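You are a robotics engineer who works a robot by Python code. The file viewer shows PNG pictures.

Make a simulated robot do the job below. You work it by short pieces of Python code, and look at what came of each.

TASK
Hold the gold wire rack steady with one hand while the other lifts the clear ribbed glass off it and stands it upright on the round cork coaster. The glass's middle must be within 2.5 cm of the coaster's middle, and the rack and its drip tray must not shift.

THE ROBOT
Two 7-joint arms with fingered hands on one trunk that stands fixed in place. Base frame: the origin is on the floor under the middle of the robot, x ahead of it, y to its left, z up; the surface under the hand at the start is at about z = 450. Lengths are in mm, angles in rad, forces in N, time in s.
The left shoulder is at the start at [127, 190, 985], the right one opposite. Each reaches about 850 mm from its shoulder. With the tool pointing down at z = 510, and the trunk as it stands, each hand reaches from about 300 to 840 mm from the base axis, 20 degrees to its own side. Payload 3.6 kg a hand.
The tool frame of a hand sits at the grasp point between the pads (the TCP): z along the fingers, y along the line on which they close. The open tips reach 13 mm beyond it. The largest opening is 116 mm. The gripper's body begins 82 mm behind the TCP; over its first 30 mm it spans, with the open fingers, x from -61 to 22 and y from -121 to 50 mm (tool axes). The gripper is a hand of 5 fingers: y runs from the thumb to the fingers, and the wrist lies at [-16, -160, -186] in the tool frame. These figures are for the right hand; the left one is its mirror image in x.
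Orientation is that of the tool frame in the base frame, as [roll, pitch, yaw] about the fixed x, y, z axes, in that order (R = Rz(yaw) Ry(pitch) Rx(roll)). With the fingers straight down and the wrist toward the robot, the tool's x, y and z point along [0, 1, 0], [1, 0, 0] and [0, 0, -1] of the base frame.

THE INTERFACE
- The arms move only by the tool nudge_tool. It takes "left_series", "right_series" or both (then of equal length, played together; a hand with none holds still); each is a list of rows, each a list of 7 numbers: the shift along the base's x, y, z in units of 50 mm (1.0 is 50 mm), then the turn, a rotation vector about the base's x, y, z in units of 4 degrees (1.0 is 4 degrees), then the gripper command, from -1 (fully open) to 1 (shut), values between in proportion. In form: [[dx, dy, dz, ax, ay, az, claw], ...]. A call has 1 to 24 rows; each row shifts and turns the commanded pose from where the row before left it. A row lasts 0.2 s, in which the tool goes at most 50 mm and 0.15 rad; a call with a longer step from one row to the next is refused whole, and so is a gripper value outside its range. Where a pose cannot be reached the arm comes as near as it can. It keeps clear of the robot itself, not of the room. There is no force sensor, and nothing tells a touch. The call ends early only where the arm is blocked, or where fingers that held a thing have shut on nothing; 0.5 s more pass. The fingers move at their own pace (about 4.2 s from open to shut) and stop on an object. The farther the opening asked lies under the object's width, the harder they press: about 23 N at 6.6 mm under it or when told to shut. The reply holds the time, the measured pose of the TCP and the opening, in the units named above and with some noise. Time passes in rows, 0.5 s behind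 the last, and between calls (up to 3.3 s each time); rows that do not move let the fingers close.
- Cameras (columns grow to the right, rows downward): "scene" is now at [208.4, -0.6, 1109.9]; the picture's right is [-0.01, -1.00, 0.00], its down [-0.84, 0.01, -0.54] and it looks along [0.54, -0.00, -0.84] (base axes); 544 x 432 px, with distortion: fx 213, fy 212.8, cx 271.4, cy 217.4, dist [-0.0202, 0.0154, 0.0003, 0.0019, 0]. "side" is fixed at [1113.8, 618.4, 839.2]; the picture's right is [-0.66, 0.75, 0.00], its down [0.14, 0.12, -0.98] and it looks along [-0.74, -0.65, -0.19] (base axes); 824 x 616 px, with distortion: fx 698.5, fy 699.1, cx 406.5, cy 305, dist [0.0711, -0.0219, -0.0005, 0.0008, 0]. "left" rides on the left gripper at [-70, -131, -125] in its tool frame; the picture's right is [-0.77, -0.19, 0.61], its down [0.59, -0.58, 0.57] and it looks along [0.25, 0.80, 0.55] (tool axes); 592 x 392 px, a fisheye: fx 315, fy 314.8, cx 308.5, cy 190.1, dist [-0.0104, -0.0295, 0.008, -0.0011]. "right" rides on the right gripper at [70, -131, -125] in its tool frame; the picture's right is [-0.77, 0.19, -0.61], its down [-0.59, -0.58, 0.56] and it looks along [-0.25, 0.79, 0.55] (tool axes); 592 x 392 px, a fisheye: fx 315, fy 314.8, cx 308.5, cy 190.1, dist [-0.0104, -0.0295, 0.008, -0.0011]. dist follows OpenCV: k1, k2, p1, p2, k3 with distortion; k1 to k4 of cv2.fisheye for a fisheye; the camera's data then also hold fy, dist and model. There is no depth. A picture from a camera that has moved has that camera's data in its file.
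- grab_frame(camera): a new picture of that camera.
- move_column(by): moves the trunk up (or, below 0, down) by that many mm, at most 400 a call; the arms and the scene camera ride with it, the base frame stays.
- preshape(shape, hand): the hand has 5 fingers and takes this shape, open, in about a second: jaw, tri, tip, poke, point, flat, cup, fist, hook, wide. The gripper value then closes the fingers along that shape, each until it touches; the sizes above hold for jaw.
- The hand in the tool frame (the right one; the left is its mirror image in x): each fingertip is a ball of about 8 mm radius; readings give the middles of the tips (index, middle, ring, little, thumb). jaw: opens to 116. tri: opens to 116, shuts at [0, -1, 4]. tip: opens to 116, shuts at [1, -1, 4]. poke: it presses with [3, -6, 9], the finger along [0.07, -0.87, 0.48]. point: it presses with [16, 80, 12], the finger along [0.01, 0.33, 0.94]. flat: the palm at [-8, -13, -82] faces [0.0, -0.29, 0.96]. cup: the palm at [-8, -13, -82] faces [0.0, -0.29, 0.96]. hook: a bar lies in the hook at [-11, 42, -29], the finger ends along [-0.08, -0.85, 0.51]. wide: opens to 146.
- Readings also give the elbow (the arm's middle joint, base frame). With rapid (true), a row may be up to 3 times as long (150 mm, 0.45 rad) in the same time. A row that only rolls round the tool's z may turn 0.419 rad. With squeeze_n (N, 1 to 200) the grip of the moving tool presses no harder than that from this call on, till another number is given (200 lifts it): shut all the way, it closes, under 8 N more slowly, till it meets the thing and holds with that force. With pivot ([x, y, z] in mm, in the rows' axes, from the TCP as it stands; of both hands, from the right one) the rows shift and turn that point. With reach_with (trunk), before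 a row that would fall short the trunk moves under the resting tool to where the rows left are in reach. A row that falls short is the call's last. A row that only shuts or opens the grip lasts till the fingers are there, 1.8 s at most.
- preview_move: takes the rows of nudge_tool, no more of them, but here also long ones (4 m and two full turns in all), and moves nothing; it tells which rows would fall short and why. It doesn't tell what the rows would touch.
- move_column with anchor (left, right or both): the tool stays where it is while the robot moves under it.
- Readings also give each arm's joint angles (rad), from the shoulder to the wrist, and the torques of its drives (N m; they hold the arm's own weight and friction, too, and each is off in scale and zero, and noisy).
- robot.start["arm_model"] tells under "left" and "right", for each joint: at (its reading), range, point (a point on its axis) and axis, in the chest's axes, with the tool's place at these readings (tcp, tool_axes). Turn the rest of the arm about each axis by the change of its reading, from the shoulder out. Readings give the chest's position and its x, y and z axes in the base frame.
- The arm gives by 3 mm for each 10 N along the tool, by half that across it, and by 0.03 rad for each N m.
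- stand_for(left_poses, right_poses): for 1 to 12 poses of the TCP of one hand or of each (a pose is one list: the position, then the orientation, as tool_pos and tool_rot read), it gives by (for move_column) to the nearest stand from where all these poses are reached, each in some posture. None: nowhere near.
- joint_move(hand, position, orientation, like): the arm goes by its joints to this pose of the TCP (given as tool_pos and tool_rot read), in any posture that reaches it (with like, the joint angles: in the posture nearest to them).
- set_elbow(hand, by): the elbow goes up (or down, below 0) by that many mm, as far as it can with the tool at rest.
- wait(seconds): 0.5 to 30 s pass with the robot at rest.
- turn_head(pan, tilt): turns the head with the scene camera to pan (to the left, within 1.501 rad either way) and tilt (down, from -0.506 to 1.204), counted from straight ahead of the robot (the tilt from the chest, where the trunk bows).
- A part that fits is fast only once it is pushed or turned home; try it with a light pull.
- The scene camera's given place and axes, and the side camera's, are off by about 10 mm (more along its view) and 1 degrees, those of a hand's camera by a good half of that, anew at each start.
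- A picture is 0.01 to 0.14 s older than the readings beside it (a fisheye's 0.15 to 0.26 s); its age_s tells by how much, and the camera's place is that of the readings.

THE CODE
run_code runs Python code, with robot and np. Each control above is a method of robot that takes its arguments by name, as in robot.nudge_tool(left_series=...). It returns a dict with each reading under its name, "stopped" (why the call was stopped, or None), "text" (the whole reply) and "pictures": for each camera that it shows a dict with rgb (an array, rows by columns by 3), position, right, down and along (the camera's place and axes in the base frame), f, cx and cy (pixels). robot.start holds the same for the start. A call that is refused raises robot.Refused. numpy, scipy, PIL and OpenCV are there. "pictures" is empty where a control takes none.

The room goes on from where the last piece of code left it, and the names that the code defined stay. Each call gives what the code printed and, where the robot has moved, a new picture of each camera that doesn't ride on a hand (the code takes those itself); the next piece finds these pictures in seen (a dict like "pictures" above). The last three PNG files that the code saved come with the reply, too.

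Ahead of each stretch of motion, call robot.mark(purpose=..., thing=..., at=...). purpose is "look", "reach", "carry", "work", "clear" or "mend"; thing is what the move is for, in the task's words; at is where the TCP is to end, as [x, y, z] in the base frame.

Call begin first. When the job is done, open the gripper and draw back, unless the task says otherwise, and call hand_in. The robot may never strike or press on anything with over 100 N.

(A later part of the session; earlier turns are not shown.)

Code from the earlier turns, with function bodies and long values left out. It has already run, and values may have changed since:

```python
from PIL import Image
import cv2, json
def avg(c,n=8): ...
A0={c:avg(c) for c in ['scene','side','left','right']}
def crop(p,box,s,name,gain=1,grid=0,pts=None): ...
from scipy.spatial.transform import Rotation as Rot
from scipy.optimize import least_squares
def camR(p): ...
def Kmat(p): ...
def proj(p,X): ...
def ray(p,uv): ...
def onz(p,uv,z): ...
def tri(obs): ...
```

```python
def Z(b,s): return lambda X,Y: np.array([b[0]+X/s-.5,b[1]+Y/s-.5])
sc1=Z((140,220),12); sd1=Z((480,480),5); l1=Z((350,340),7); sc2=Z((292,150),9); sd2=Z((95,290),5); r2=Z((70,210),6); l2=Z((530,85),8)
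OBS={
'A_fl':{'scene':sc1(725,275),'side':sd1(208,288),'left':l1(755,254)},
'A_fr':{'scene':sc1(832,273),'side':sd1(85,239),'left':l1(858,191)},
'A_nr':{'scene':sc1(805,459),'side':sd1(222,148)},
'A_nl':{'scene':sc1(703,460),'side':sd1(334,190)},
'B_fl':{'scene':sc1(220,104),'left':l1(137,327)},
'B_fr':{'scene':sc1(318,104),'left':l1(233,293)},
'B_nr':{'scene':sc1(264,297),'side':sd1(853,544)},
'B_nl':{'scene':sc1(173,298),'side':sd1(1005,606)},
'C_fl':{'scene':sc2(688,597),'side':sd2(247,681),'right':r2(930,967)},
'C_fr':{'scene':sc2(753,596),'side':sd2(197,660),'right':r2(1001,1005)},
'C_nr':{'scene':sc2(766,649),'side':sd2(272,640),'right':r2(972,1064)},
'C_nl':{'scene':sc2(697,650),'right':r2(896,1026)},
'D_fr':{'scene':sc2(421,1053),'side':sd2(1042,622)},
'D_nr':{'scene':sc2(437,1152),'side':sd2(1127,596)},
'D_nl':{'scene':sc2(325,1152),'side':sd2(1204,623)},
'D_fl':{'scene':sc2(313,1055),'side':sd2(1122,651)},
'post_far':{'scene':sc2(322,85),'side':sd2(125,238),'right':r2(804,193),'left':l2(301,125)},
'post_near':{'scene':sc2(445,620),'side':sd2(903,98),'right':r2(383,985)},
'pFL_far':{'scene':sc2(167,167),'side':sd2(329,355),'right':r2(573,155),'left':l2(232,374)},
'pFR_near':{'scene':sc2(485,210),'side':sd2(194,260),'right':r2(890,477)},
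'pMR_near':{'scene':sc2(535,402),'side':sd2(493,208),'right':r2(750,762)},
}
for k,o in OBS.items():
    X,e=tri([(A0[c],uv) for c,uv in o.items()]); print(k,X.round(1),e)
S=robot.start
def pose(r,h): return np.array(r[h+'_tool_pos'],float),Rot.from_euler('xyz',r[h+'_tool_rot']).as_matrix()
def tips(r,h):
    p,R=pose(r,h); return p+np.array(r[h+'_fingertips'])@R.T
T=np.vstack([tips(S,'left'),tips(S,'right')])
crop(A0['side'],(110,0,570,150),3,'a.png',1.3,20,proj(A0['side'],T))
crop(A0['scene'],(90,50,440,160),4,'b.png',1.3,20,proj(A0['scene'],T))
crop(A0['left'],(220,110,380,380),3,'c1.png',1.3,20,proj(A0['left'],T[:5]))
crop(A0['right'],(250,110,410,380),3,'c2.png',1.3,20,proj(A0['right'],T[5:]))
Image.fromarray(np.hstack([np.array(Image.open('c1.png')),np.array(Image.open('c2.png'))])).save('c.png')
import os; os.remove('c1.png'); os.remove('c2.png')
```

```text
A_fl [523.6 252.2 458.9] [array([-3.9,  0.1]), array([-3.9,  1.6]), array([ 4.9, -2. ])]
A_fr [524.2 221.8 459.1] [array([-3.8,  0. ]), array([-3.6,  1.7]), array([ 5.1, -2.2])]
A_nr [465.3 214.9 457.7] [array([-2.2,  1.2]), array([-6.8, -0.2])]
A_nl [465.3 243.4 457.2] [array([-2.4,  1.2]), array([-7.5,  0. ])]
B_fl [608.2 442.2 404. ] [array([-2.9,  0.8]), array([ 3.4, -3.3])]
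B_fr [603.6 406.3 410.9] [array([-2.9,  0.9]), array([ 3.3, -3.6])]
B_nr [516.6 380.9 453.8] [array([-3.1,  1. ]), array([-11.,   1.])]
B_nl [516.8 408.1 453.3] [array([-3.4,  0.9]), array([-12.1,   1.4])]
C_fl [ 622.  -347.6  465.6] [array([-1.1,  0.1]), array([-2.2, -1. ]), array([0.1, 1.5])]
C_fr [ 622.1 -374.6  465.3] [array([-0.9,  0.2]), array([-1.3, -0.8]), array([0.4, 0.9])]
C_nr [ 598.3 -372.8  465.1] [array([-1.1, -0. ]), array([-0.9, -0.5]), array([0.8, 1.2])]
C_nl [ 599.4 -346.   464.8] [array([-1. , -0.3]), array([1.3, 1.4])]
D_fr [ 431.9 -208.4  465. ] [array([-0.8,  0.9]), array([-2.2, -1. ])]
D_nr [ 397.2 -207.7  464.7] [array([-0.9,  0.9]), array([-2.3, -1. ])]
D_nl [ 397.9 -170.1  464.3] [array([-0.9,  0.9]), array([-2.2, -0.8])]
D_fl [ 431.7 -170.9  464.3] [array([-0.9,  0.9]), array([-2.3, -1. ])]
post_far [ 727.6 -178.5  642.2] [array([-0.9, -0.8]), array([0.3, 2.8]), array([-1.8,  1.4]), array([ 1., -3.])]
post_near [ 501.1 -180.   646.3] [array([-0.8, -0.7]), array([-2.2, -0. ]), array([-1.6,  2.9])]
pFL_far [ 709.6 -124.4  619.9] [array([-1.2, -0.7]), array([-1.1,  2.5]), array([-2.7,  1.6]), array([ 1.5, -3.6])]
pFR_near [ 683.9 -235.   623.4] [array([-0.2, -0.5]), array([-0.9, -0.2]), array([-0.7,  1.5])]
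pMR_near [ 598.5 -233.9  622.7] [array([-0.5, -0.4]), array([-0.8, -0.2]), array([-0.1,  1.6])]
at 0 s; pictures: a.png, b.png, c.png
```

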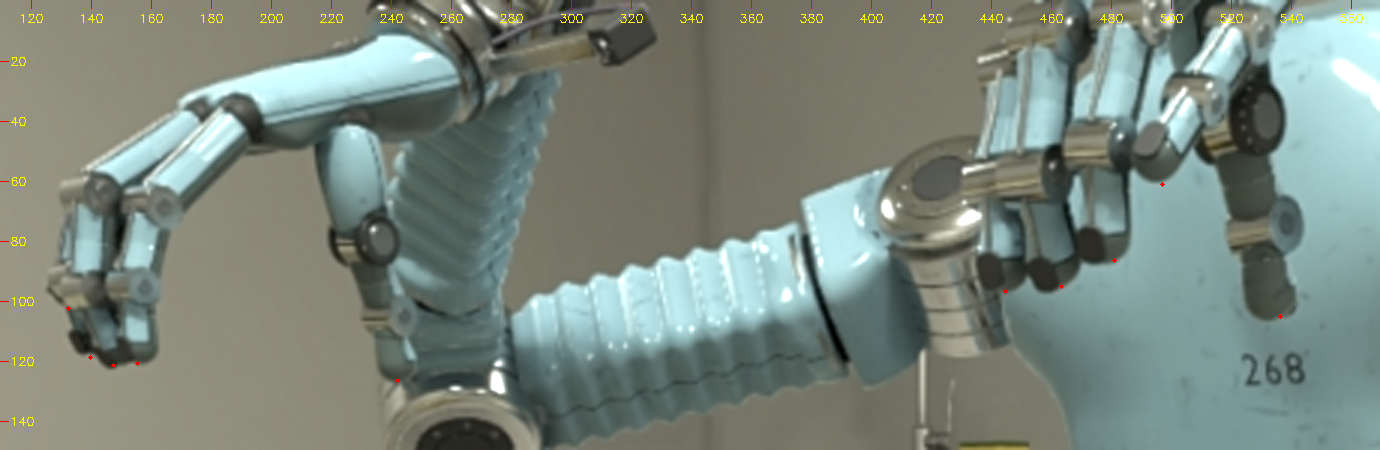

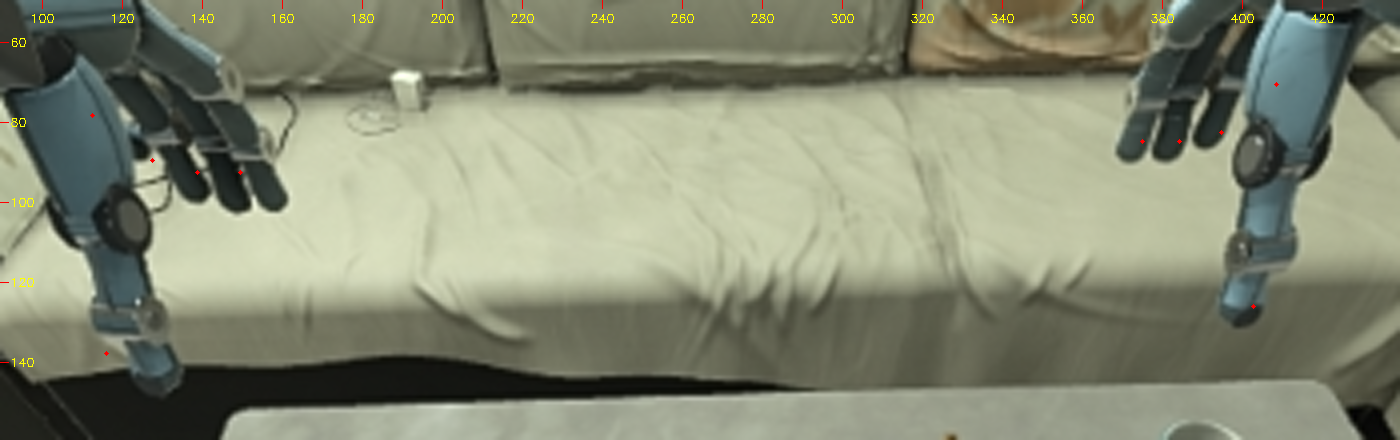

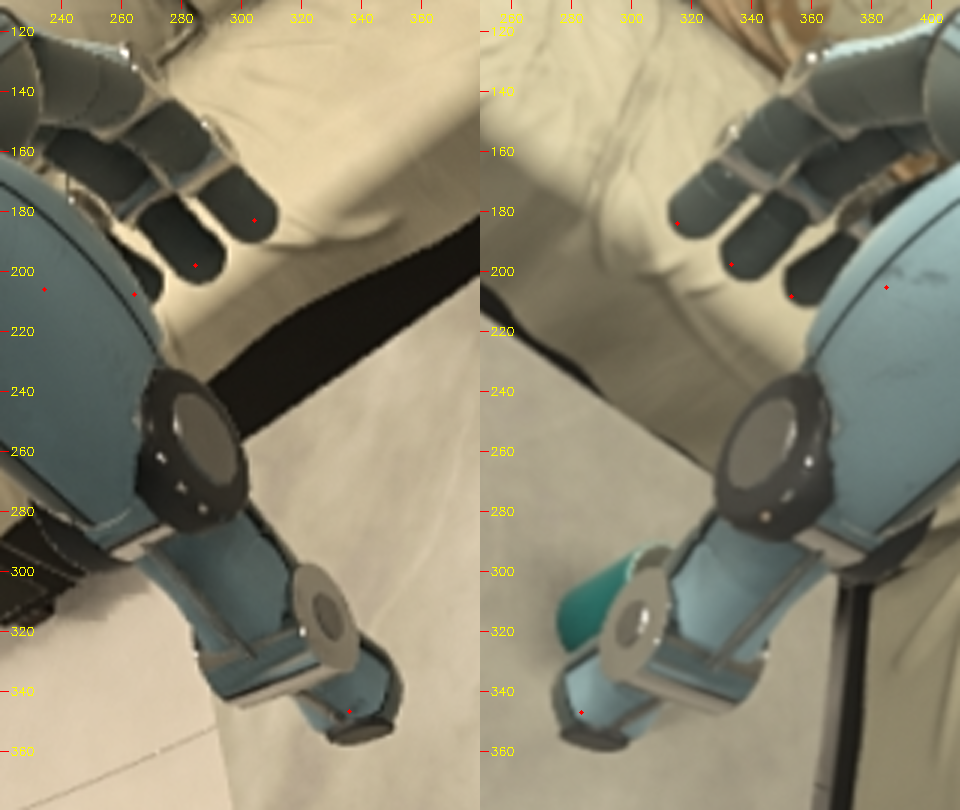

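```python
sc3=Z((90,50),4); sd3=Z((110,0),3); l3=Z((220,110),3); r3=Z((250-160,110),3)
ANCH=[(A0['scene'],'scene',T[0],sc3(273,197),1),(A0['scene'],'scene',T[1],sc3(236,198),1),(A0['scene'],'scene',T[2],sc3(195,188),1),(A0['scene'],'scene',T[4],sc3(158,374),1.5),
(A0['scene'],'scene',T[5],sc3(1131,149),1),(A0['scene'],'scene',T[6],sc3(1167,149),1),(A0['scene'],'scene',T[7],sc3(1208,137),1),(A0['scene'],'scene',T[9],sc3(1240,308),1.5),
(A0['side'],'side',T[5],sd3(143,348),1.5),(A0['side'],'side',T[6],sd3(118,352),1.5),(A0['side'],'side',T[9],sd3(396,363),1.5),
(A0['side'],'side',T[0],sd3(1002,268),1.5),(A0['side'],'side',T[1],sd3(1054,267),1.5),(A0['side'],'side',T[2],sd3(1104,240),1.5),(A0['side'],'side',T[3],sd3(1157,162),1.5),(A0['side'],'side',T[4],sd3(1270,296),1.5),
(A0['left'],'left',T[0],l3(252,217),1.5),(A0['left'],'left',T[1],l3(199,257),1.5),(A0['left'],'left',T[4],l3(355,705),4),
(A0['right'],'right',T[5],r3(696,211),1.5),(A0['right'],'right',T[6],r3(748,253),1.5),(A0['right'],'right',T[7],r3(811,278),1.5),(A0['right'],'right',T[9],r3(598,710),4)]
CN=['scene','side','left','right']
def corr(p,d):
    R=camR(p); q=dict(p); q['position']=p['position']+R.T@d[:3]
    R2=Rot.from_rotvec(d[3:6]).as_matrix()@R; q['right'],q['down'],q['along']=R2
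    q['f']=p['f']*(1+d[6]); q['fy']=p['fy']*(1+d[6])
    return q
LM={k:[(A0[c],c,uv) for c,uv in o.items()] for k,o in OBS.items()}
def BA():
    global CAL,PT,ZT
    keys=list(LM)
    x0=np.concatenate([np.zeros(28),[450]]+[tri([(p,uv) for p,c,uv in LM[k]])[0] for k in keys])
    def res(x):
        D={c:x[7*i:7*i+7] for i,c in enumerate(CN)}; r=[]
        for c in CN:
            s=1 if c in('scene','side') else .6
            r+=list(D[c]/np.array([8*s,8*s,14*s,.014*s,.014*s,.014*s,.004]))
        r.append((x[28]-450)/6)
        for i,k in enumerate(keys):
            X=x[29+3*i:32+3*i]
            for p,c,uv in LM[k]: r+=list((proj(corr(p,D[c]),X)[0]-uv)/(.4 if c=='scene' else .7))
            if k[1]=='_': r.append((X[2]-x[28])/.3)
        for p,c,X,uv,s in ANCH: r+=list((proj(corr(p,D[c]),X)[0]-uv)/s)
        return np.array(r)
    so=least_squares(res,x0,loss='soft_l1',f_scale=2,x_scale='jac'); x=so.x
    CAL={c:x[7*i:7*i+7] for i,c in enumerate(CN)}; ZT=x[28]; PT={k:x[29+3*i:32+3*i] for i,k in enumerate(keys)}
    sd=np.sqrt(np.diag(np.linalg.inv(so.jac.T@so.jac)))
    print('cost',so.cost,len(so.fun),'ZT',ZT,sd[28])
    for c in CN: print(c,CAL[c][:3],np.degrees(CAL[c][3:6]),CAL[c][6])
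    for i,k in enumerate(keys): print(k,PT[k].round(1),sd[29+3*i:32+3*i].round(1),[list((proj(corr(p,CAL[c]),PT[k])[0]-uv).round(1).tolist()) for p,c,uv in LM[k]])
    print([(proj(corr(p,CAL[c]),X)[0]-uv).round(1).tolist() for p,c,X,uv,s in ANCH])
BA()
C0={c:corr(A0[c],CAL[c]) for c in CN}
```

```text
cost 18.80347387369938 199 ZT 450.4176127166766 2.0772031149560877
scene [ -0.629   3.829 -20.349] [ 0.034  0.862 -0.802] 0.0017745111050373513
side [ 0.47   7.913 -8.546] [ 0.098 -0.099  0.088] -0.0014807381028798879
left [-0.566  1.04  -2.115] [ 0.048 -0.093  0.179] -0.0011488914657996085
right [-4.101  2.608 -2.464] [0.149 0.093 0.353] -0.002463907980860228
A_fl [523.5 261.7 450.5] [2.1 1.4 2.1] [[0.1, 0.2], [0.0, 0.2], [-0.1, -0.1]]
A_fr [524.  230.8 450.5] [2.  1.4 2.1] [[-0.1, 0.1], [-0.0, 0.3], [0.2, -0.1]]
A_nr [466.9 230.  450.4] [2.2 1.6 2.1] [[-0.0, -0.1], [0.0, -0.2]]
A_nl [467.  259.1 450.4] [2.2 1.6 2.1] [[-0.0, -0.1], [-0.0, -0.1]]
B_fl [586.4 430.  450.4] [2.7 2.1 2.1] [[0.1, -0.1], [-0.0, 0.3]]
B_fr [584.6 399.  450.4] [2.6 2.  2.1] [[0.1, 0.1], [-0.2, -0.1]]
B_nr [520.2 398.9 450.4] [2.4 1.8 2.1] [[-0.0, -0.1], [0.0, -0.1]]
B_nl [520.3 426.5 450.4] [2.5 1.8 2.1] [[-0.1, -0.1], [-0.1, -0.1]]
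C_fl [ 620.4 -350.1  450.4] [2.  2.4 2.1] [[-0.1, 0.2], [-0.6, -0.2], [-0.4, 0.3]]
C_fr [ 620.7 -377.7  450.4] [2.  2.5 2.1] [[0.1, 0.1], [0.0, -0.1], [-0.0, -0.3]]
C_nr [ 596.5 -376.   450.4] [2.1 2.5 2.1] [[-0.0, -0.2], [0.4, 0.1], [0.4, -0.1]]
C_nl [ 596.3 -347.4  450.4] [2.2 2.4 2.1] [[-0.2, -0.1], [0.2, 0.3]]
D_fr [ 428.5 -206.1  450.4] [2.1 1.8 2.1] [[0.0, 0.0], [-0.0, 0.2]]
D_nr [ 392.8 -205.4  450.4] [2.1 1.8 2.1] [[0.0, -0.1], [0.1, -0.1]]
D_nl [ 393.8 -166.7  450.4] [2.1 1.8 2.1] [[0.1, -0.2], [0.3, 0.0]]
D_fl [ 428.7 -167.3  450.4] [2.  1.7 2.1] [[0.0, -0.0], [0.1, 0.1]]
post_far [ 729.3 -179.3  634.8] [1.5 1.4 1.5] [[0.1, -0.1], [0.6, 0.4], [0.7, -0.4], [-0.1, 0.1]]
post_near [ 498.5 -179.9  635.7] [1.5 1.2 1.6] [[-0.2, -0.3], [-0.8, 0.0], [-0.6, 0.8]]
pFL_far [ 710.6 -123.9  612.3] [1.5 1.4 1.5] [[0.1, 0.2], [-0.1, 0.0], [-0.4, -0.3], [0.2, -0.3]]
pFR_near [ 685.1 -235.4  612.7] [1.5 1.5 1.6] [[0.0, 0.3], [-0.1, -0.1], [0.0, -0.2]]
pMR_near [ 597.9 -234.7  611.6] [1.5 1.4 1.6] [[-0.2, 0.2], [0.2, -0.0], [0.6, -0.2]]
[[0.4, 0.1], [-0.6, 0.1], [-0.6, 0.3], [-0.1, -0.2], [0.5, -0.1], [0.6, -0.5], [0.4, 0.2], [-0.3, -0.4], [-0.6, -0.8], [-0.4, -1.5], [0.8, 0.3], [-0.7, 0.8], [0.4, -0.9], [0.9, -0.3], [-1.1, 0.4], [0.4, 0.5], [1.1, -0.3], [-0.6, 1.2], [-2.0, -2.0], [-0.4, 0.1], [-0.3, -0.2], [-1.6, 2.1], [2.7, -6.9]]
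at 0 s; pictures: none, as the robot has not moved
```

```python
# coaster
def coaster(p,z):
    a=p['rgb'].astype(int); m=((a[...,0]-a[...,2]>50)&(a[...,0]>130)).astype(np.uint8)
    q=proj(p,[430,340,z])[0].astype(int)
    m=cv2.morphologyEx(m,cv2.MORPH_CLOSE,np.ones((3,3)))
    n,l=cv2.connectedComponents(m); mm=(l==l[q[1],q[0]]).astype(np.uint8)
    ct=max(cv2.findContours(mm,0,1)[0],key=len)[:,0]
    X=np.array([onz(p,u,z) for u in ct])
    s=least_squares(lambda x:np.hypot(X[:,0]-x[0],X[:,1]-x[1])-x[2],[430,340,50]); return s.x,np.std(s.fun)
for z in (454,456,458): print(z,coaster(C0['scene'],z),coaster(C0['side'],z))
def ony(p,uv,y):
    v=ray(p,uv); return p['position']+v*(y-p['position'][1])/v[1]
for q in [(145,262),(200,207),(260,166),(340,128),(440,99),(560,77),(700,64),(800,76),(860,100),(900,122),(140,925),(937,645)]: print(ony(C0['side'],sd2(*q),-179.6).round(1))
sd4=Z((220,245),10); sc4=Z((295,175),16)
print('base',tri([(C0['side'],sd4(612,880)),(C0['scene'],sc4(430,560)),(C0['right'],r2(260,720))]))
crop(A0['right'],(60,270,230,392),6,'a.png',4,10)
crop(A0['scene'],(298,165,372,232),14,'b.png',5,10)
```

```text
454 (array([426.837, 349.799,  46.304]), np.float64(0.9056710370136769)) (array([423.891, 347.342,  50.19 ]), np.float64(0.5631490757809857))
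456 (array([426.144, 348.756,  46.166]), np.float64(0.9029716291845967)) (array([427.569, 348.809,  49.925]), np.float64(0.5601774217477362))
458 (array([425.45 , 347.714,  46.028]), np.float64(0.9002722213555234)) (array([431.247, 350.276,  49.66 ]), np.float64(0.5572057677145018))
[ 725.4 -179.6  628.6]
[ 710.8 -179.6  639.7]
[ 694.8 -179.6  647.3]
[ 673.1 -179.6  653.6]
[ 645.1 -179.6  656.9]
[ 609.9 -179.6  657.7]
[ 566.1 -179.6  655.2]
[ 533.2 -179.6  647.2]
[ 512.7 -179.6  637.2]
[ 498.7 -179.6  628.6]
[ 738.3 -179.6  462.6]
[ 491.3 -179.6  466.7]
base (array([ 535.549, -132.406,  617.77 ]), [array([-5.8, -2.3]), array([-1.3,  1.3]), array([-2.3,  1. ])])
at 0 s; pictures: a.png, b.png
```

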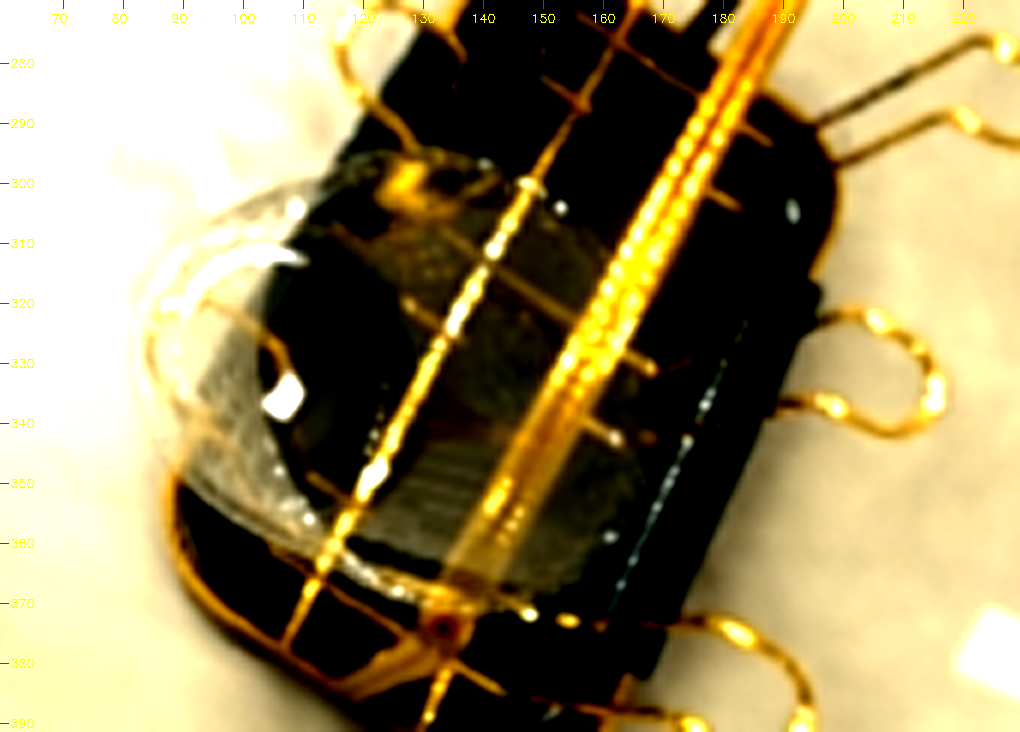

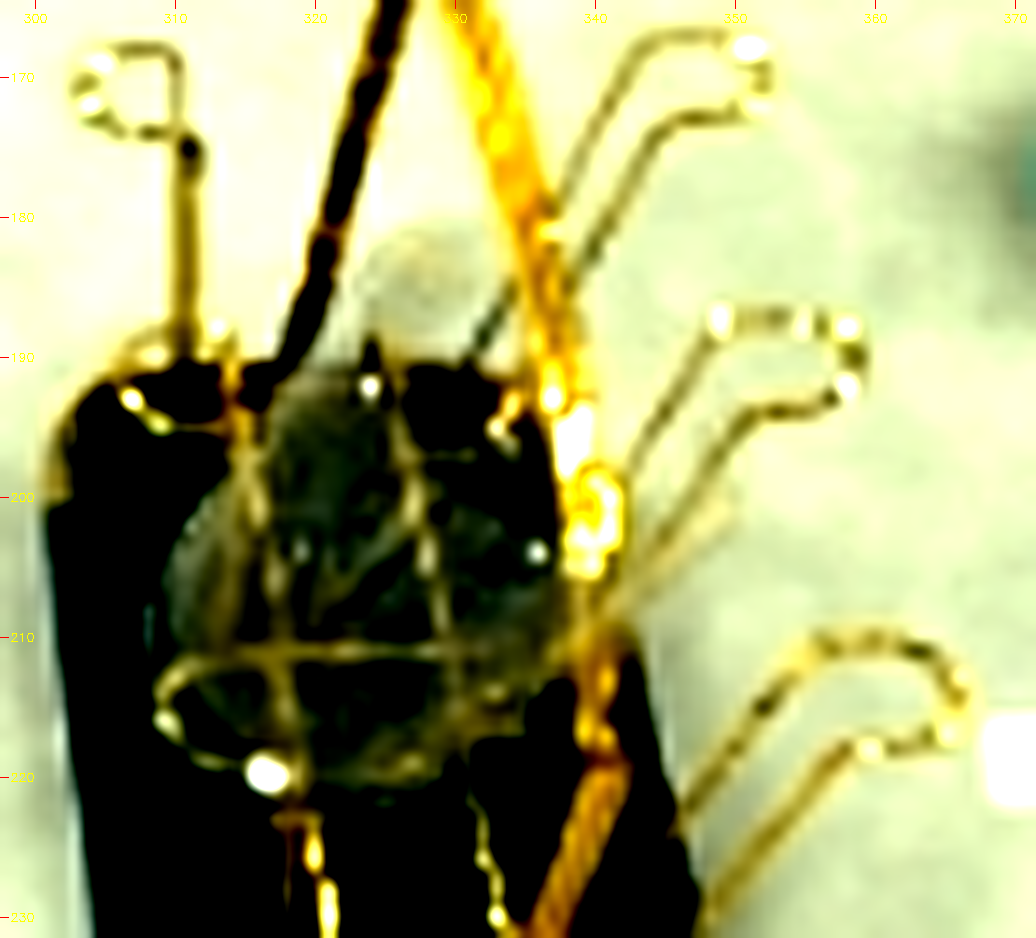

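```python
def glass_pts(g,n=72):
    c=np.array(g[:3]); ax=np.array([g[3],g[4],1.]); ax/=np.linalg.norm(ax)
    u=np.cross(ax,[1,0,0]); u/=np.linalg.norm(u); v=np.cross(ax,u)
    t=np.linspace(0,2*np.pi,n,endpoint=False); ring=np.outer(np.cos(t),u)+np.outer(np.sin(t),v)
    return np.vstack([c+g[5]*ring,c+g[7]*ax+g[6]*ring])
def sil_res(p,g,pts):
    h=cv2.convexHull(proj(p,glass_pts(g)).astype(np.float32),returnPoints=False)[:,0]
    H=proj(p,glass_pts(g))[h]; E=np.roll(H,-1,0)-H; N=np.stack([E[:,1],-E[:,0]],1); N/=np.linalg.norm(N,axis=1)[:,None]
    if ((H-H.mean(0))*N).sum()<0: N=-N
    return [(((q-H)*N).sum(1)).max() for q in pts]
sc5=Z((298,165),14)
SIL=[(C0['side'],[sd4(*q) for q in [(152,262),(200,420),(262,620),(345,890),(375,935),(735,135),(775,350),(815,580),(851,820),(300,190),(450,147),(690,117),(450,935)]]),
(C0['right'],[r2(*q) for q in [(68,715),(85,640),(120,595),(230,540),(340,505),(430,520),(450,975),(330,945),(130,850),(85,785)]]),
(C0['scene'],[sc4(*q) for q in [(208,560),(240,440),(310,370),(230,670),(350,760),(450,778),(560,735),(680,615)]]+[sc5(730,520)])]
so=least_squares(lambda g:np.concatenate([sil_res(p,g,q) for p,q in SIL]),[535,-135,615,0,-.3,33,38,95],loss='soft_l1')
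G=so.x; print(G,so.fun.round(1))
crop(A0['side'],(220,245,320,350),8,'a.png',2.5,10,proj(C0['side'],glass_pts(G)))
crop(A0['right'],(60,270,230,392),6,'b.png',1.5,10,proj(C0['right'],glass_pts(G)))
crop(A0['scene'],(298,160,372,232),12,'c.png',2.5,10,proj(C0['scene'],glass_pts(G)))
```

```text
[ 530.448 -127.01   614.01    -0.001   -0.331   34.32    40.253   98.229] [ 0.2  0.2  0.  -0.1 -0.5  0.1  0.3  0.3 -0.2 -0.3  0.3  0.1  0.9 -0.  -0.4 -0.2  0.7 -0.  -1.   0.6 -0.8  0.2 -0.  -0.3  1.3  0.   0.3 -0.3 -0.4
  0.7 -0.3 -0.5]
at 0 s; pictures: a.png, b.png, c.png
```

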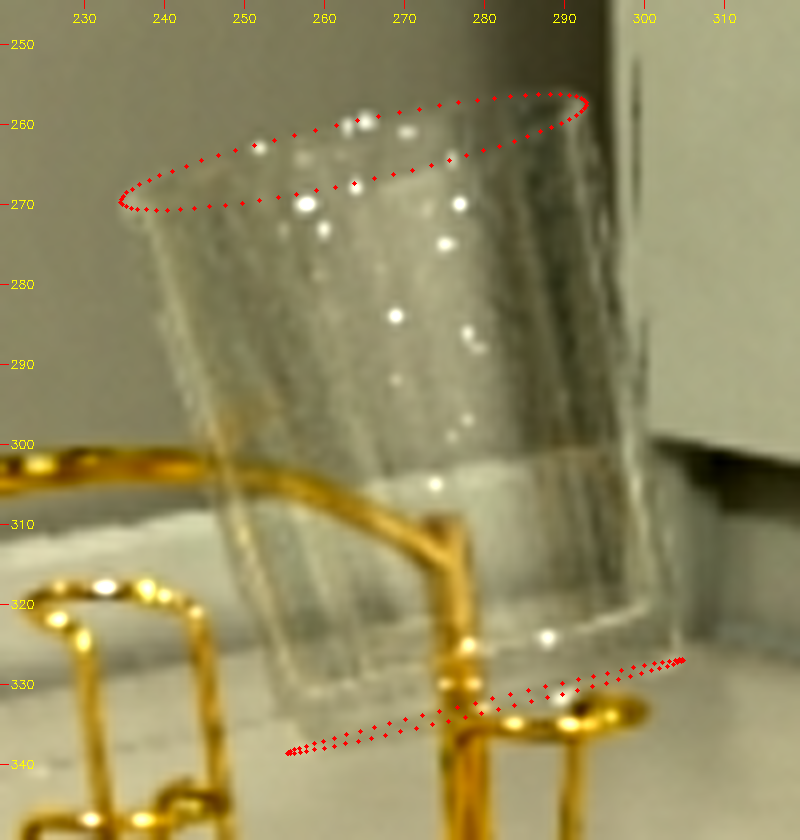

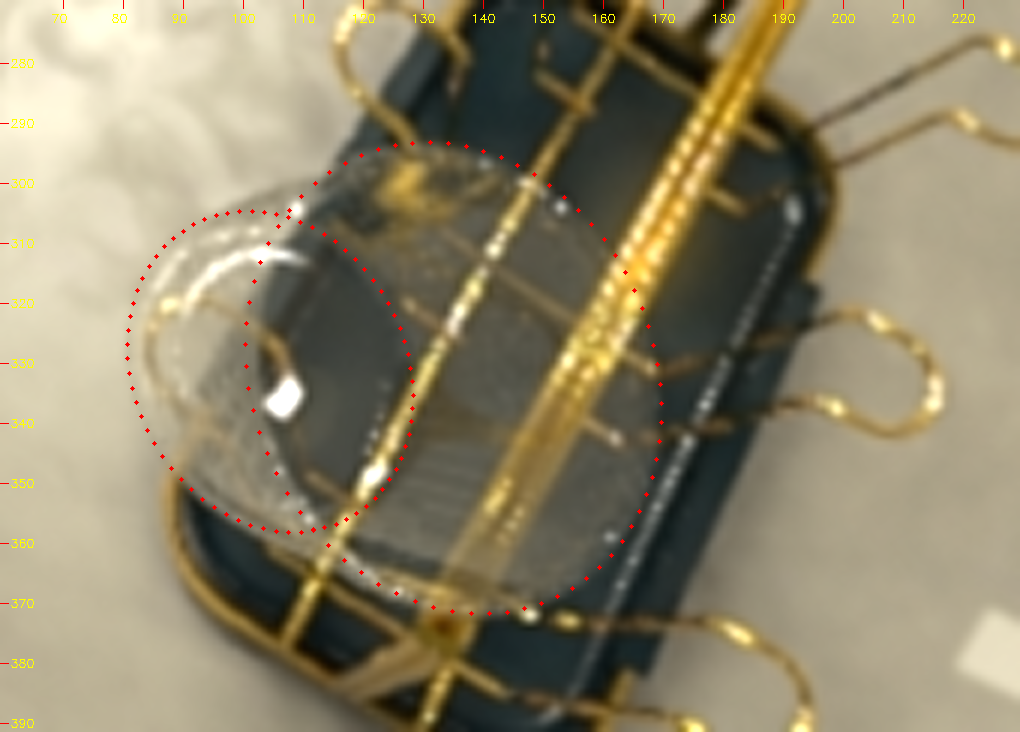

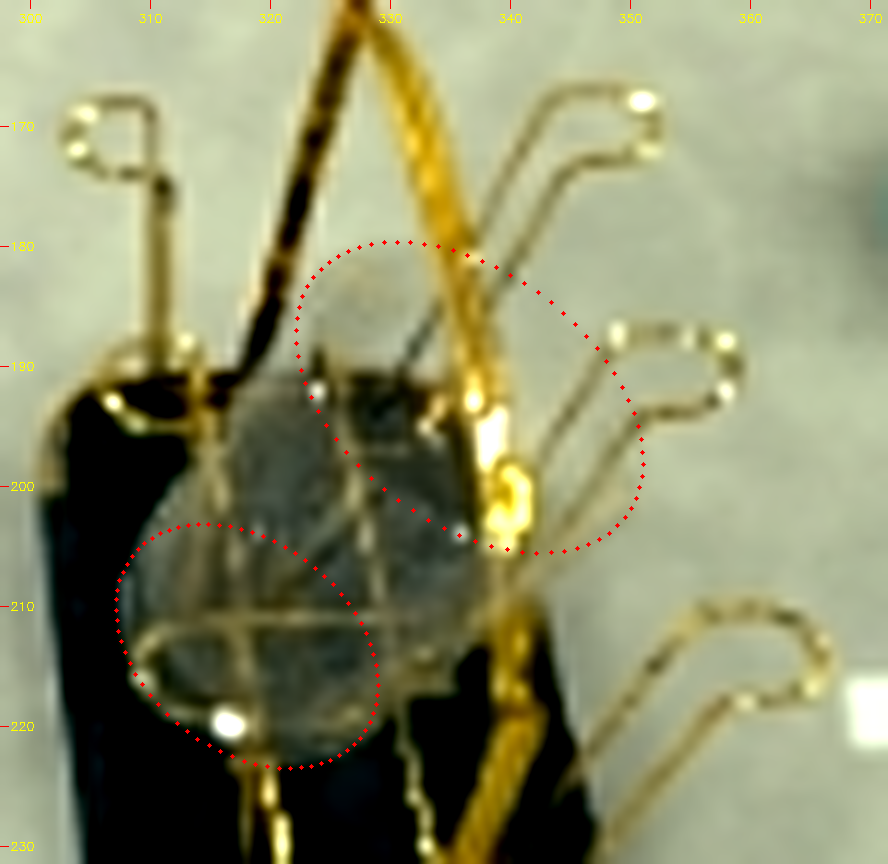

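```python
from scipy.spatial.transform import Slerp
from scipy.interpolate import CubicSpline
def Rax(y,z):
    y=np.array(y,float); z=np.array(z,float); z/=np.linalg.norm(z); y-=z*(y@z); y/=np.linalg.norm(y)
    return np.stack([np.cross(y,z),y,z],1)
def RV(ax,deg): return Rot.from_rotvec(np.array(ax,float)*np.radians(deg)).as_matrix()
def eul(R): return Rot.from_matrix(R).as_euler('xyz').tolist()
def claw(w): return float(np.clip(1-2*w/116,-1,1))
def rows_from(Ps,Rs,gs):
    out=[]
    for i in range(1,len(Ps)):
        out.append([float(v) for v in list((Ps[i]-Ps[i-1])/50)+list(np.degrees(Rot.from_matrix(Rs[i]@Rs[i-1].T).as_rotvec())/4)+[gs[i-1] if np.ndim(gs) else gs]])
    return out
def ease(n,a=.25):
    t=(np.arange(n)+.5)/n; v=np.minimum(1,np.minimum(t,1-t)/a); return np.concatenate([[0],np.cumsum(v)/v.sum()]).clip(0,1)
def bez(ctrl,s):
    c=np.array(ctrl,float); u=np.linspace(0,1,400)
    from scipy.special import comb
    n=len(c)-1; B=sum(np.outer(comb(n,i)*u**i*(1-u)**(n-i),c[i]) for i in range(n+1))
    L=np.concatenate([[0],np.cumsum(np.linalg.norm(np.diff(B,axis=0),axis=1))])
    return np.stack([np.interp(s*L[-1],L,B[:,k]) for k in range(3)],1)
def path(ctrl,R0,R1,n,r0=0,r1=1):
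    s=ease(n); Ps=bez(ctrl,s); Rs=Slerp([0,1],Rot.from_matrix([R0,R1]))(np.clip((s-r0)/(r1-r0),0,1)).as_matrix(); return Ps,Rs
gax=np.array([G[3],G[4],1]); gax/=np.linalg.norm(gax)
pR,RR=pose(S,'right'); pL,RL=pose(S,'left')
RRg=Rax([0,1,0],[0,0,-1]); pRg=np.array([655,-179.6,658.5])
Ps,Rs=path([pR,pRg+[0,0,130],pRg],RR,RRg,18,0,.85)
print(robot.preview_move(right_series=rows_from(Ps,Rs,0.2))['text'])
phi=np.radians(18.3+25)
RLg=Rax([1,0,0],[0,-np.cos(phi),-np.sin(phi)]); pLg=G[:3]+68*gax
Ps,Rs=path([pL,pLg-RLg[:,2]*150,pLg],RL,RLg,18,0,.85)
print(robot.preview_move(left_series=rows_from(Ps,Rs,-1))['text'])
for yaw in (0,25,50):
    RLp=RV([0,0,1],yaw)@RV([1,0,0],-18.3)@RLg
    rows=rows_from([pL,pLg,pLg+[0,30,50],np.array([427,349,600]),np.array([427,349,524])],[RL,RLg,RLg,RLp,RLp],-1)
    print(yaw,robot.preview_move(left_series=rows)['text'])
print(robot.stand_for(left_poses=[list(pLg)+eul(RLg),[427,349,524]+eul(RLp)],right_poses=[list(pRg)+eul(RRg)]*2)['text'])
print(RV([1,0,0],-18.3)@gax)
```

```text
every row is in reach
right fingertips at the last pose, as now bent (base frame): [[645.0, -114.0, 653.0], [664.0, -114.0, 653.0], [682.0, -114.0, 658.0], [698.0, -114.0, 678.0], [654.0, -247.0, 654.0]]
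every row is in reach
left fingertips at the last pose, as now bent (base frame): [[595.0, -158.0, 683.0], [595.0, -145.0, 669.0], [595.0, -129.0, 659.0], [595.0, -103.0, 661.0], [462.0, -151.0, 677.0]]
0 every row is in reach
left fingertips at the last pose, as now bent (base frame): [[492.0, 341.0, 531.0], [492.0, 349.0, 514.0], [492.0, 361.0, 500.0], [492.0, 386.0, 494.0], [359.0, 346.0, 523.0]]
25 every row is in reach
left fingertips at the last pose, as now bent (base frame): [[489.0, 370.0, 531.0], [486.0, 377.0, 514.0], [481.0, 388.0, 500.0], [470.0, 411.0, 494.0], [367.0, 318.0, 523.0]]
50 every row is in reach
left fingertips at the last pose, as now bent (base frame): [[475.0, 395.0, 531.0], [469.0, 400.0, 514.0], [460.0, 408.0, 500.0], [440.0, 424.0, 494.0], [386.0, 296.0, 523.0]]
by: -100.0
[-0.    -0.001  1.   ]
at 0 s; pictures: scene, side
```

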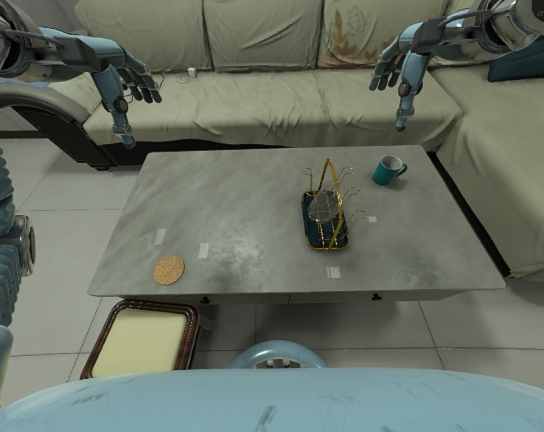

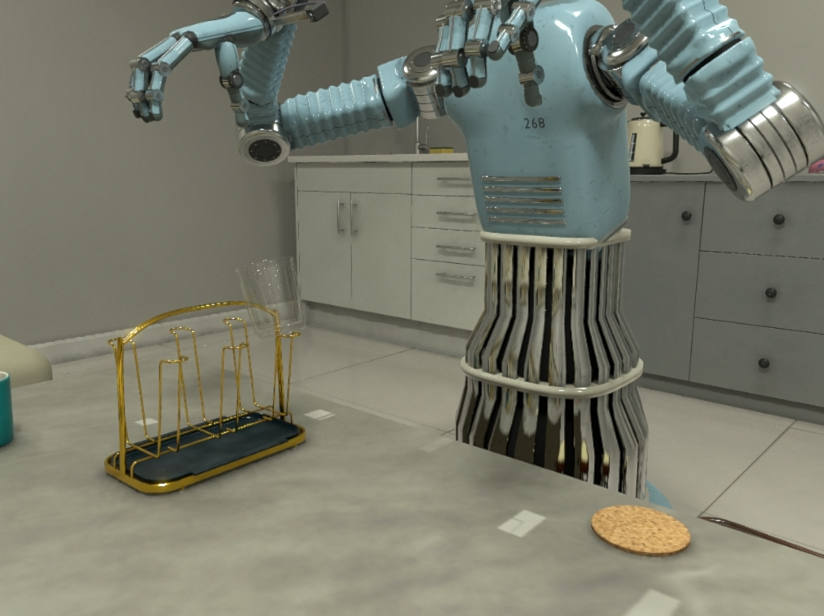

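```python
print(robot.stand_for(right_poses=[list(pRg)+eul(RRg)])['text'])
print(robot.stand_for(left_poses=[list(pLg)+eul(RLg)])['text'])
for yaw in (0,25,50):
    RLp=RV([0,0,1],yaw)@RV([1,0,0],-18.3)@RLg
    print(yaw,robot.stand_for(left_poses=[[427,349,524]+eul(RLp)])['text'])
AM=S['arm_model']
def FK(h,q,r):
    m=AM[h]; Rm=np.eye(3); t=np.zeros(3); pts=[]
    for i in range(7):
        p=np.array(m['point'][i]); pts.append(Rm@p+t)
        Ri=Rot.from_rotvec(np.array(m['axis'][i])*(q[i]-m['at'][i])).as_matrix()
        t=Rm@(p-Ri@p)+t; Rm=Rm@Ri
    Cc=np.array(r['chest axes']).T; c=np.array(r['chest position'])
    return c+Cc@(Rm@np.array(m['tcp'])+t),Cc@Rm@np.array(m['tool_axes']).T,c+np.array(pts)@Cc.T
def IK(h,p,R,r,q0=None):
    q0=np.array(r[h+'_joint angles'] if q0 is None else q0); rg=np.array(AM[h]['range'])
    def f(q):
        a,b,_=FK(h,q,r); return np.concatenate([a-p,300*Rot.from_matrix(b@R.T).as_rotvec(),1.0*(q-q0)])
    s=least_squares(f,np.clip(q0,rg[:,0]+.01,rg[:,1]-.01),bounds=(rg[:,0],rg[:,1])); return s.x,np.linalg.norm(s.fun[:6]),FK(h,s.x,r)[2][[3,5]].round().tolist()
print(IK('right',pRg,RRg,S)); print(IK('left',pLg,RLg,S))
for yaw in (0,25,50):
    RLp=RV([0,0,1],yaw)@RV([1,0,0],-18.3)@RLg
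    print(yaw,IK('left',np.array([427,349,524]),RLp,S))
```

```text
by: -100.0
by: 0.0
0 by: -100.0
25 by: 0.0
50 by: 0.0
(array([ 1.167,  0.59 , -0.021,  0.74 ,  1.329, -1.698, -1.561]), np.float64(0.04333864701018227), [[384.0, -300.0, 844.0], [671.0, -340.0, 845.0]])
(array([ 0.45 ,  0.052, -0.591,  2.019, -0.082, -1.023,  1.158]), np.float64(0.01455502699484184), [[180.0, 180.0, 674.0], [370.0, -2.0, 795.0]])
0 (array([ 0.262,  0.266,  1.011,  1.139,  1.451, -1.598, -0.592]), np.float64(0.015614439858324771), [[121.0, 294.0, 684.0], [267.0, 525.0, 588.0]])
25 (array([ 0.165, -0.072,  1.111,  1.525,  1.418, -1.288, -0.446]), np.float64(0.012828199778323177), [[79.0, 194.0, 669.0], [208.0, 441.0, 588.0]])
50 (array([-0.34 ,  0.344,  0.074,  1.74 ,  0.793,  0.165,  0.874]), np.float64(0.0207799018546614), [[-56.0, 297.0, 735.0], [189.0, 339.0, 588.0]])
at 0 s; pictures: scene, side
```

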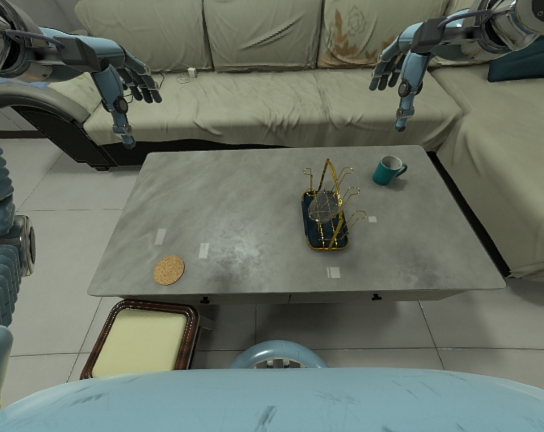

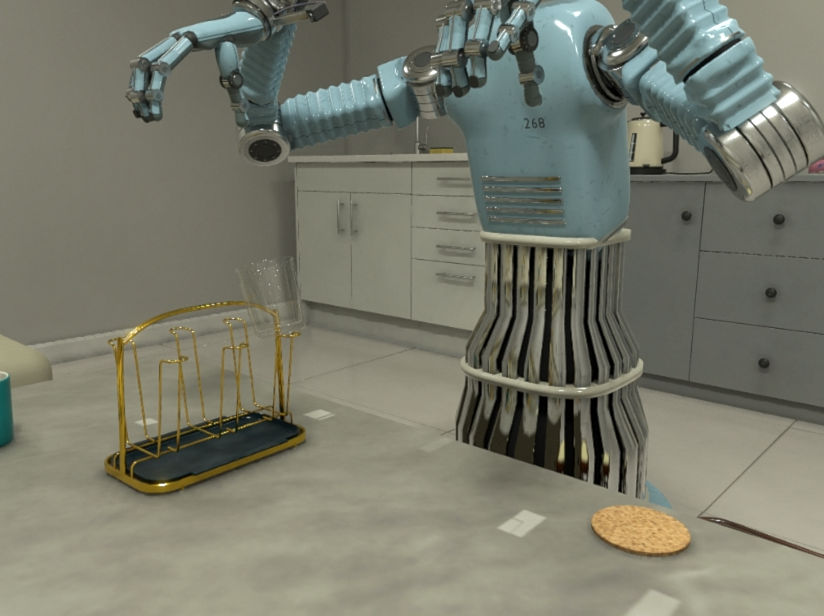

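```python
robot.mark(purpose='reach',thing='gold wire rack',at=pRg.tolist())
pre=pRg+[0,0,30]
Ps,Rs=path([pR,pRg+[-5,0,110],pre],RR,RRg,16,0,.97)
rows=rows_from(Ps,Rs,claw(40)); print(np.abs(rows).max(0))
t=robot.preview_move(right_series=rows)['text']; print(t)
assert t.startswith('every row')
r=robot.nudge_tool(right_series=rows); print(r['text'])
def snap(cs=CN,n=6):
    A={c:avg(c,n) for c in cs}; return A,{c:corr(A[c],CAL[c]) for c in cs}
```

```text
[0.158 0.079 0.375 0.001 0.001 1.932 0.31 ]
every row is in reach
right fingertips at the last pose, as now bent (base frame): [[645.0, -114.0, 683.0], [664.0, -114.0, 683.0], [682.0, -114.0, 688.0], [698.0, -114.0, 708.0], [654.0, -247.0, 684.0]]
time_s: 3.6
left_tool_pos: [551.4, 233.5, 908.1]
left_tool_rot: [3.141, -0.001, 1.571]
left_grip_width: 115.9
left_shape: jaw
left_fingertips: [[-9.7, 66.2, 4.9], [10.5, 66.2, 4.8], [27.7, 65.2, -0.7], [43.7, 66.3, -18.9], [0.4, -67.3, 3.6]]
left_joint angles: [0.951, 0.925, 0.154, 2.327, 0.866, -2.004, 0.688]
left_joint torques: [9.97, 6.96, 5.11, 1.36, -0.61, 1.05, -0.04]
left_elbow: [317.3, 405.8, 861.8]
right_tool_pos: [653.8, -179.9, 686.9]
right_tool_rot: [3.138, -0.003, -3.141]
right_grip_width: 38.4
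right_shape: jaw
right_fingertips: [[9.2, 27.0, 4.7], [-10.1, 28.2, 3.4], [-27.1, 28.4, 0.2], [-44.6, 30.9, -17.5], [-0.2, -27.0, 4.0]]
right_joint angles: [1.187, 0.733, -0.316, 0.826, 1.646, -1.607, -1.473]
right_joint torques: [17.0, 8.27, 4.56, 6.42, 1.34, 0.13, 0.24]
right_elbow: [383.6, -329.1, 866.9]
right joints allow a turn about the tool's z of: [3.491, -0.175]
trunk travel left (down, up): [-180.0, 582.0]
chest position: [89.0, -0.1, 987.9]
chest axes: [[0.9546, 0.0, -0.298], [0.0, 1.0, 0.0], [0.298, 0.0, 0.9546]]
head pan, tilt: [-0.007, 1.004]
at 4 s; pictures: scene, side
```

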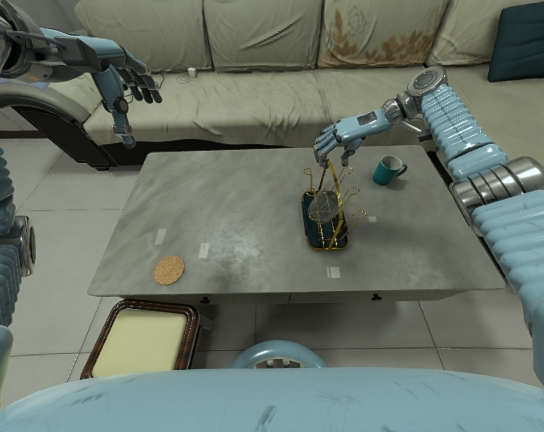

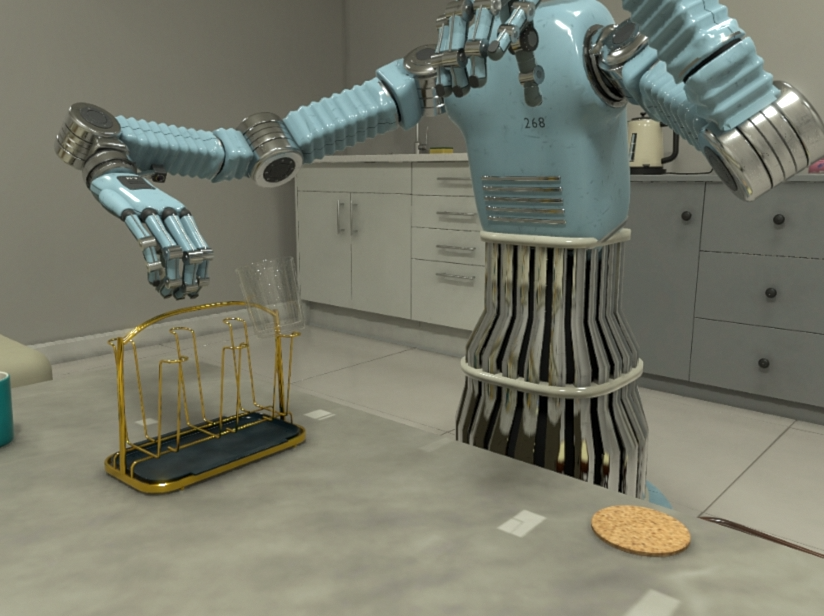

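```python
A1,C1=snap()
ARCH=np.array([ony(C0['side'],sd2(*q),-179.6) for q in [(145,262),(200,207),(260,166),(340,128),(440,99),(560,77),(700,64),(800,76),(860,100),(900,122)]])
rr=robot.grab_frame(camera='side'); print(rr.keys())
T1=tips(r,'right')
X=np.vstack([T1,ARCH,list(PT.values()),glass_pts(G,24)])
crop(A1['right'],(0,0,592,392),2,'a.png',1,20,proj(C1['right'],X))
crop(A1['side'],(130,230,250,340),8,'b.png',1.3,10,proj(C1['side'],X))
crop(A1['scene'],(300,120,380,200),12,'c.png',1.3,10,proj(C1['scene'],X))
```

```text
dict_keys(['stopped', 'text', 'taken', 'pictures'])
at 4 s; pictures: a.png, b.png, c.png
```

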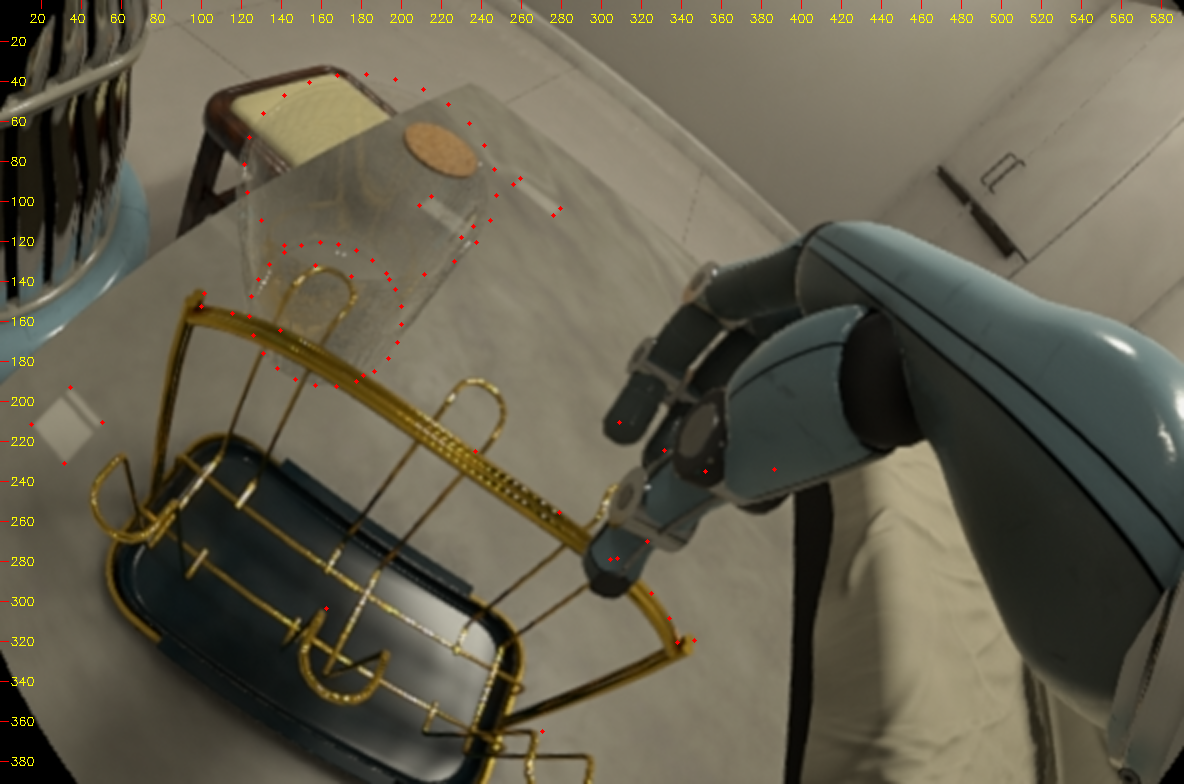

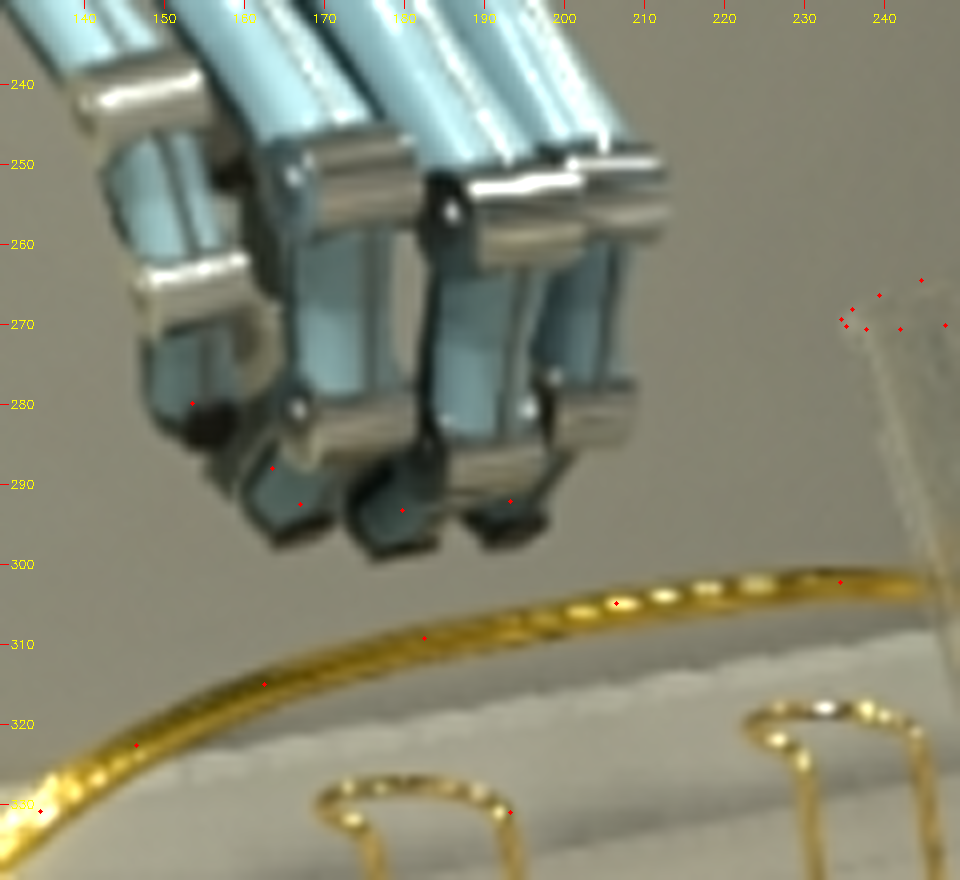

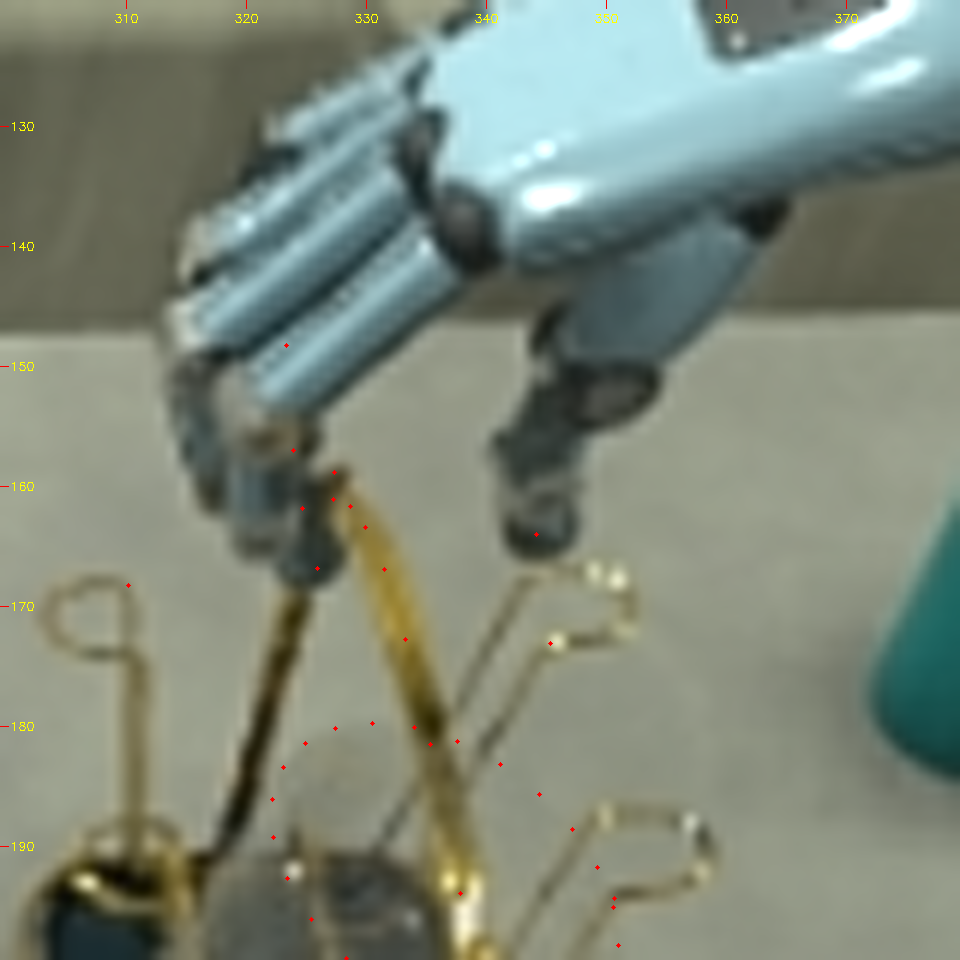

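```python
crop(A1['right'],(5,25,290,240),4,'a.png',2.2,20)
crop(A1['right'],(140,230,370,392),5,'b.png',1.8,20)
crop(A1['right'],(110,25,290,200),6,'c.png',3.5,20)
```

```text
at 4 s; pictures: a.png, b.png, c.png
```

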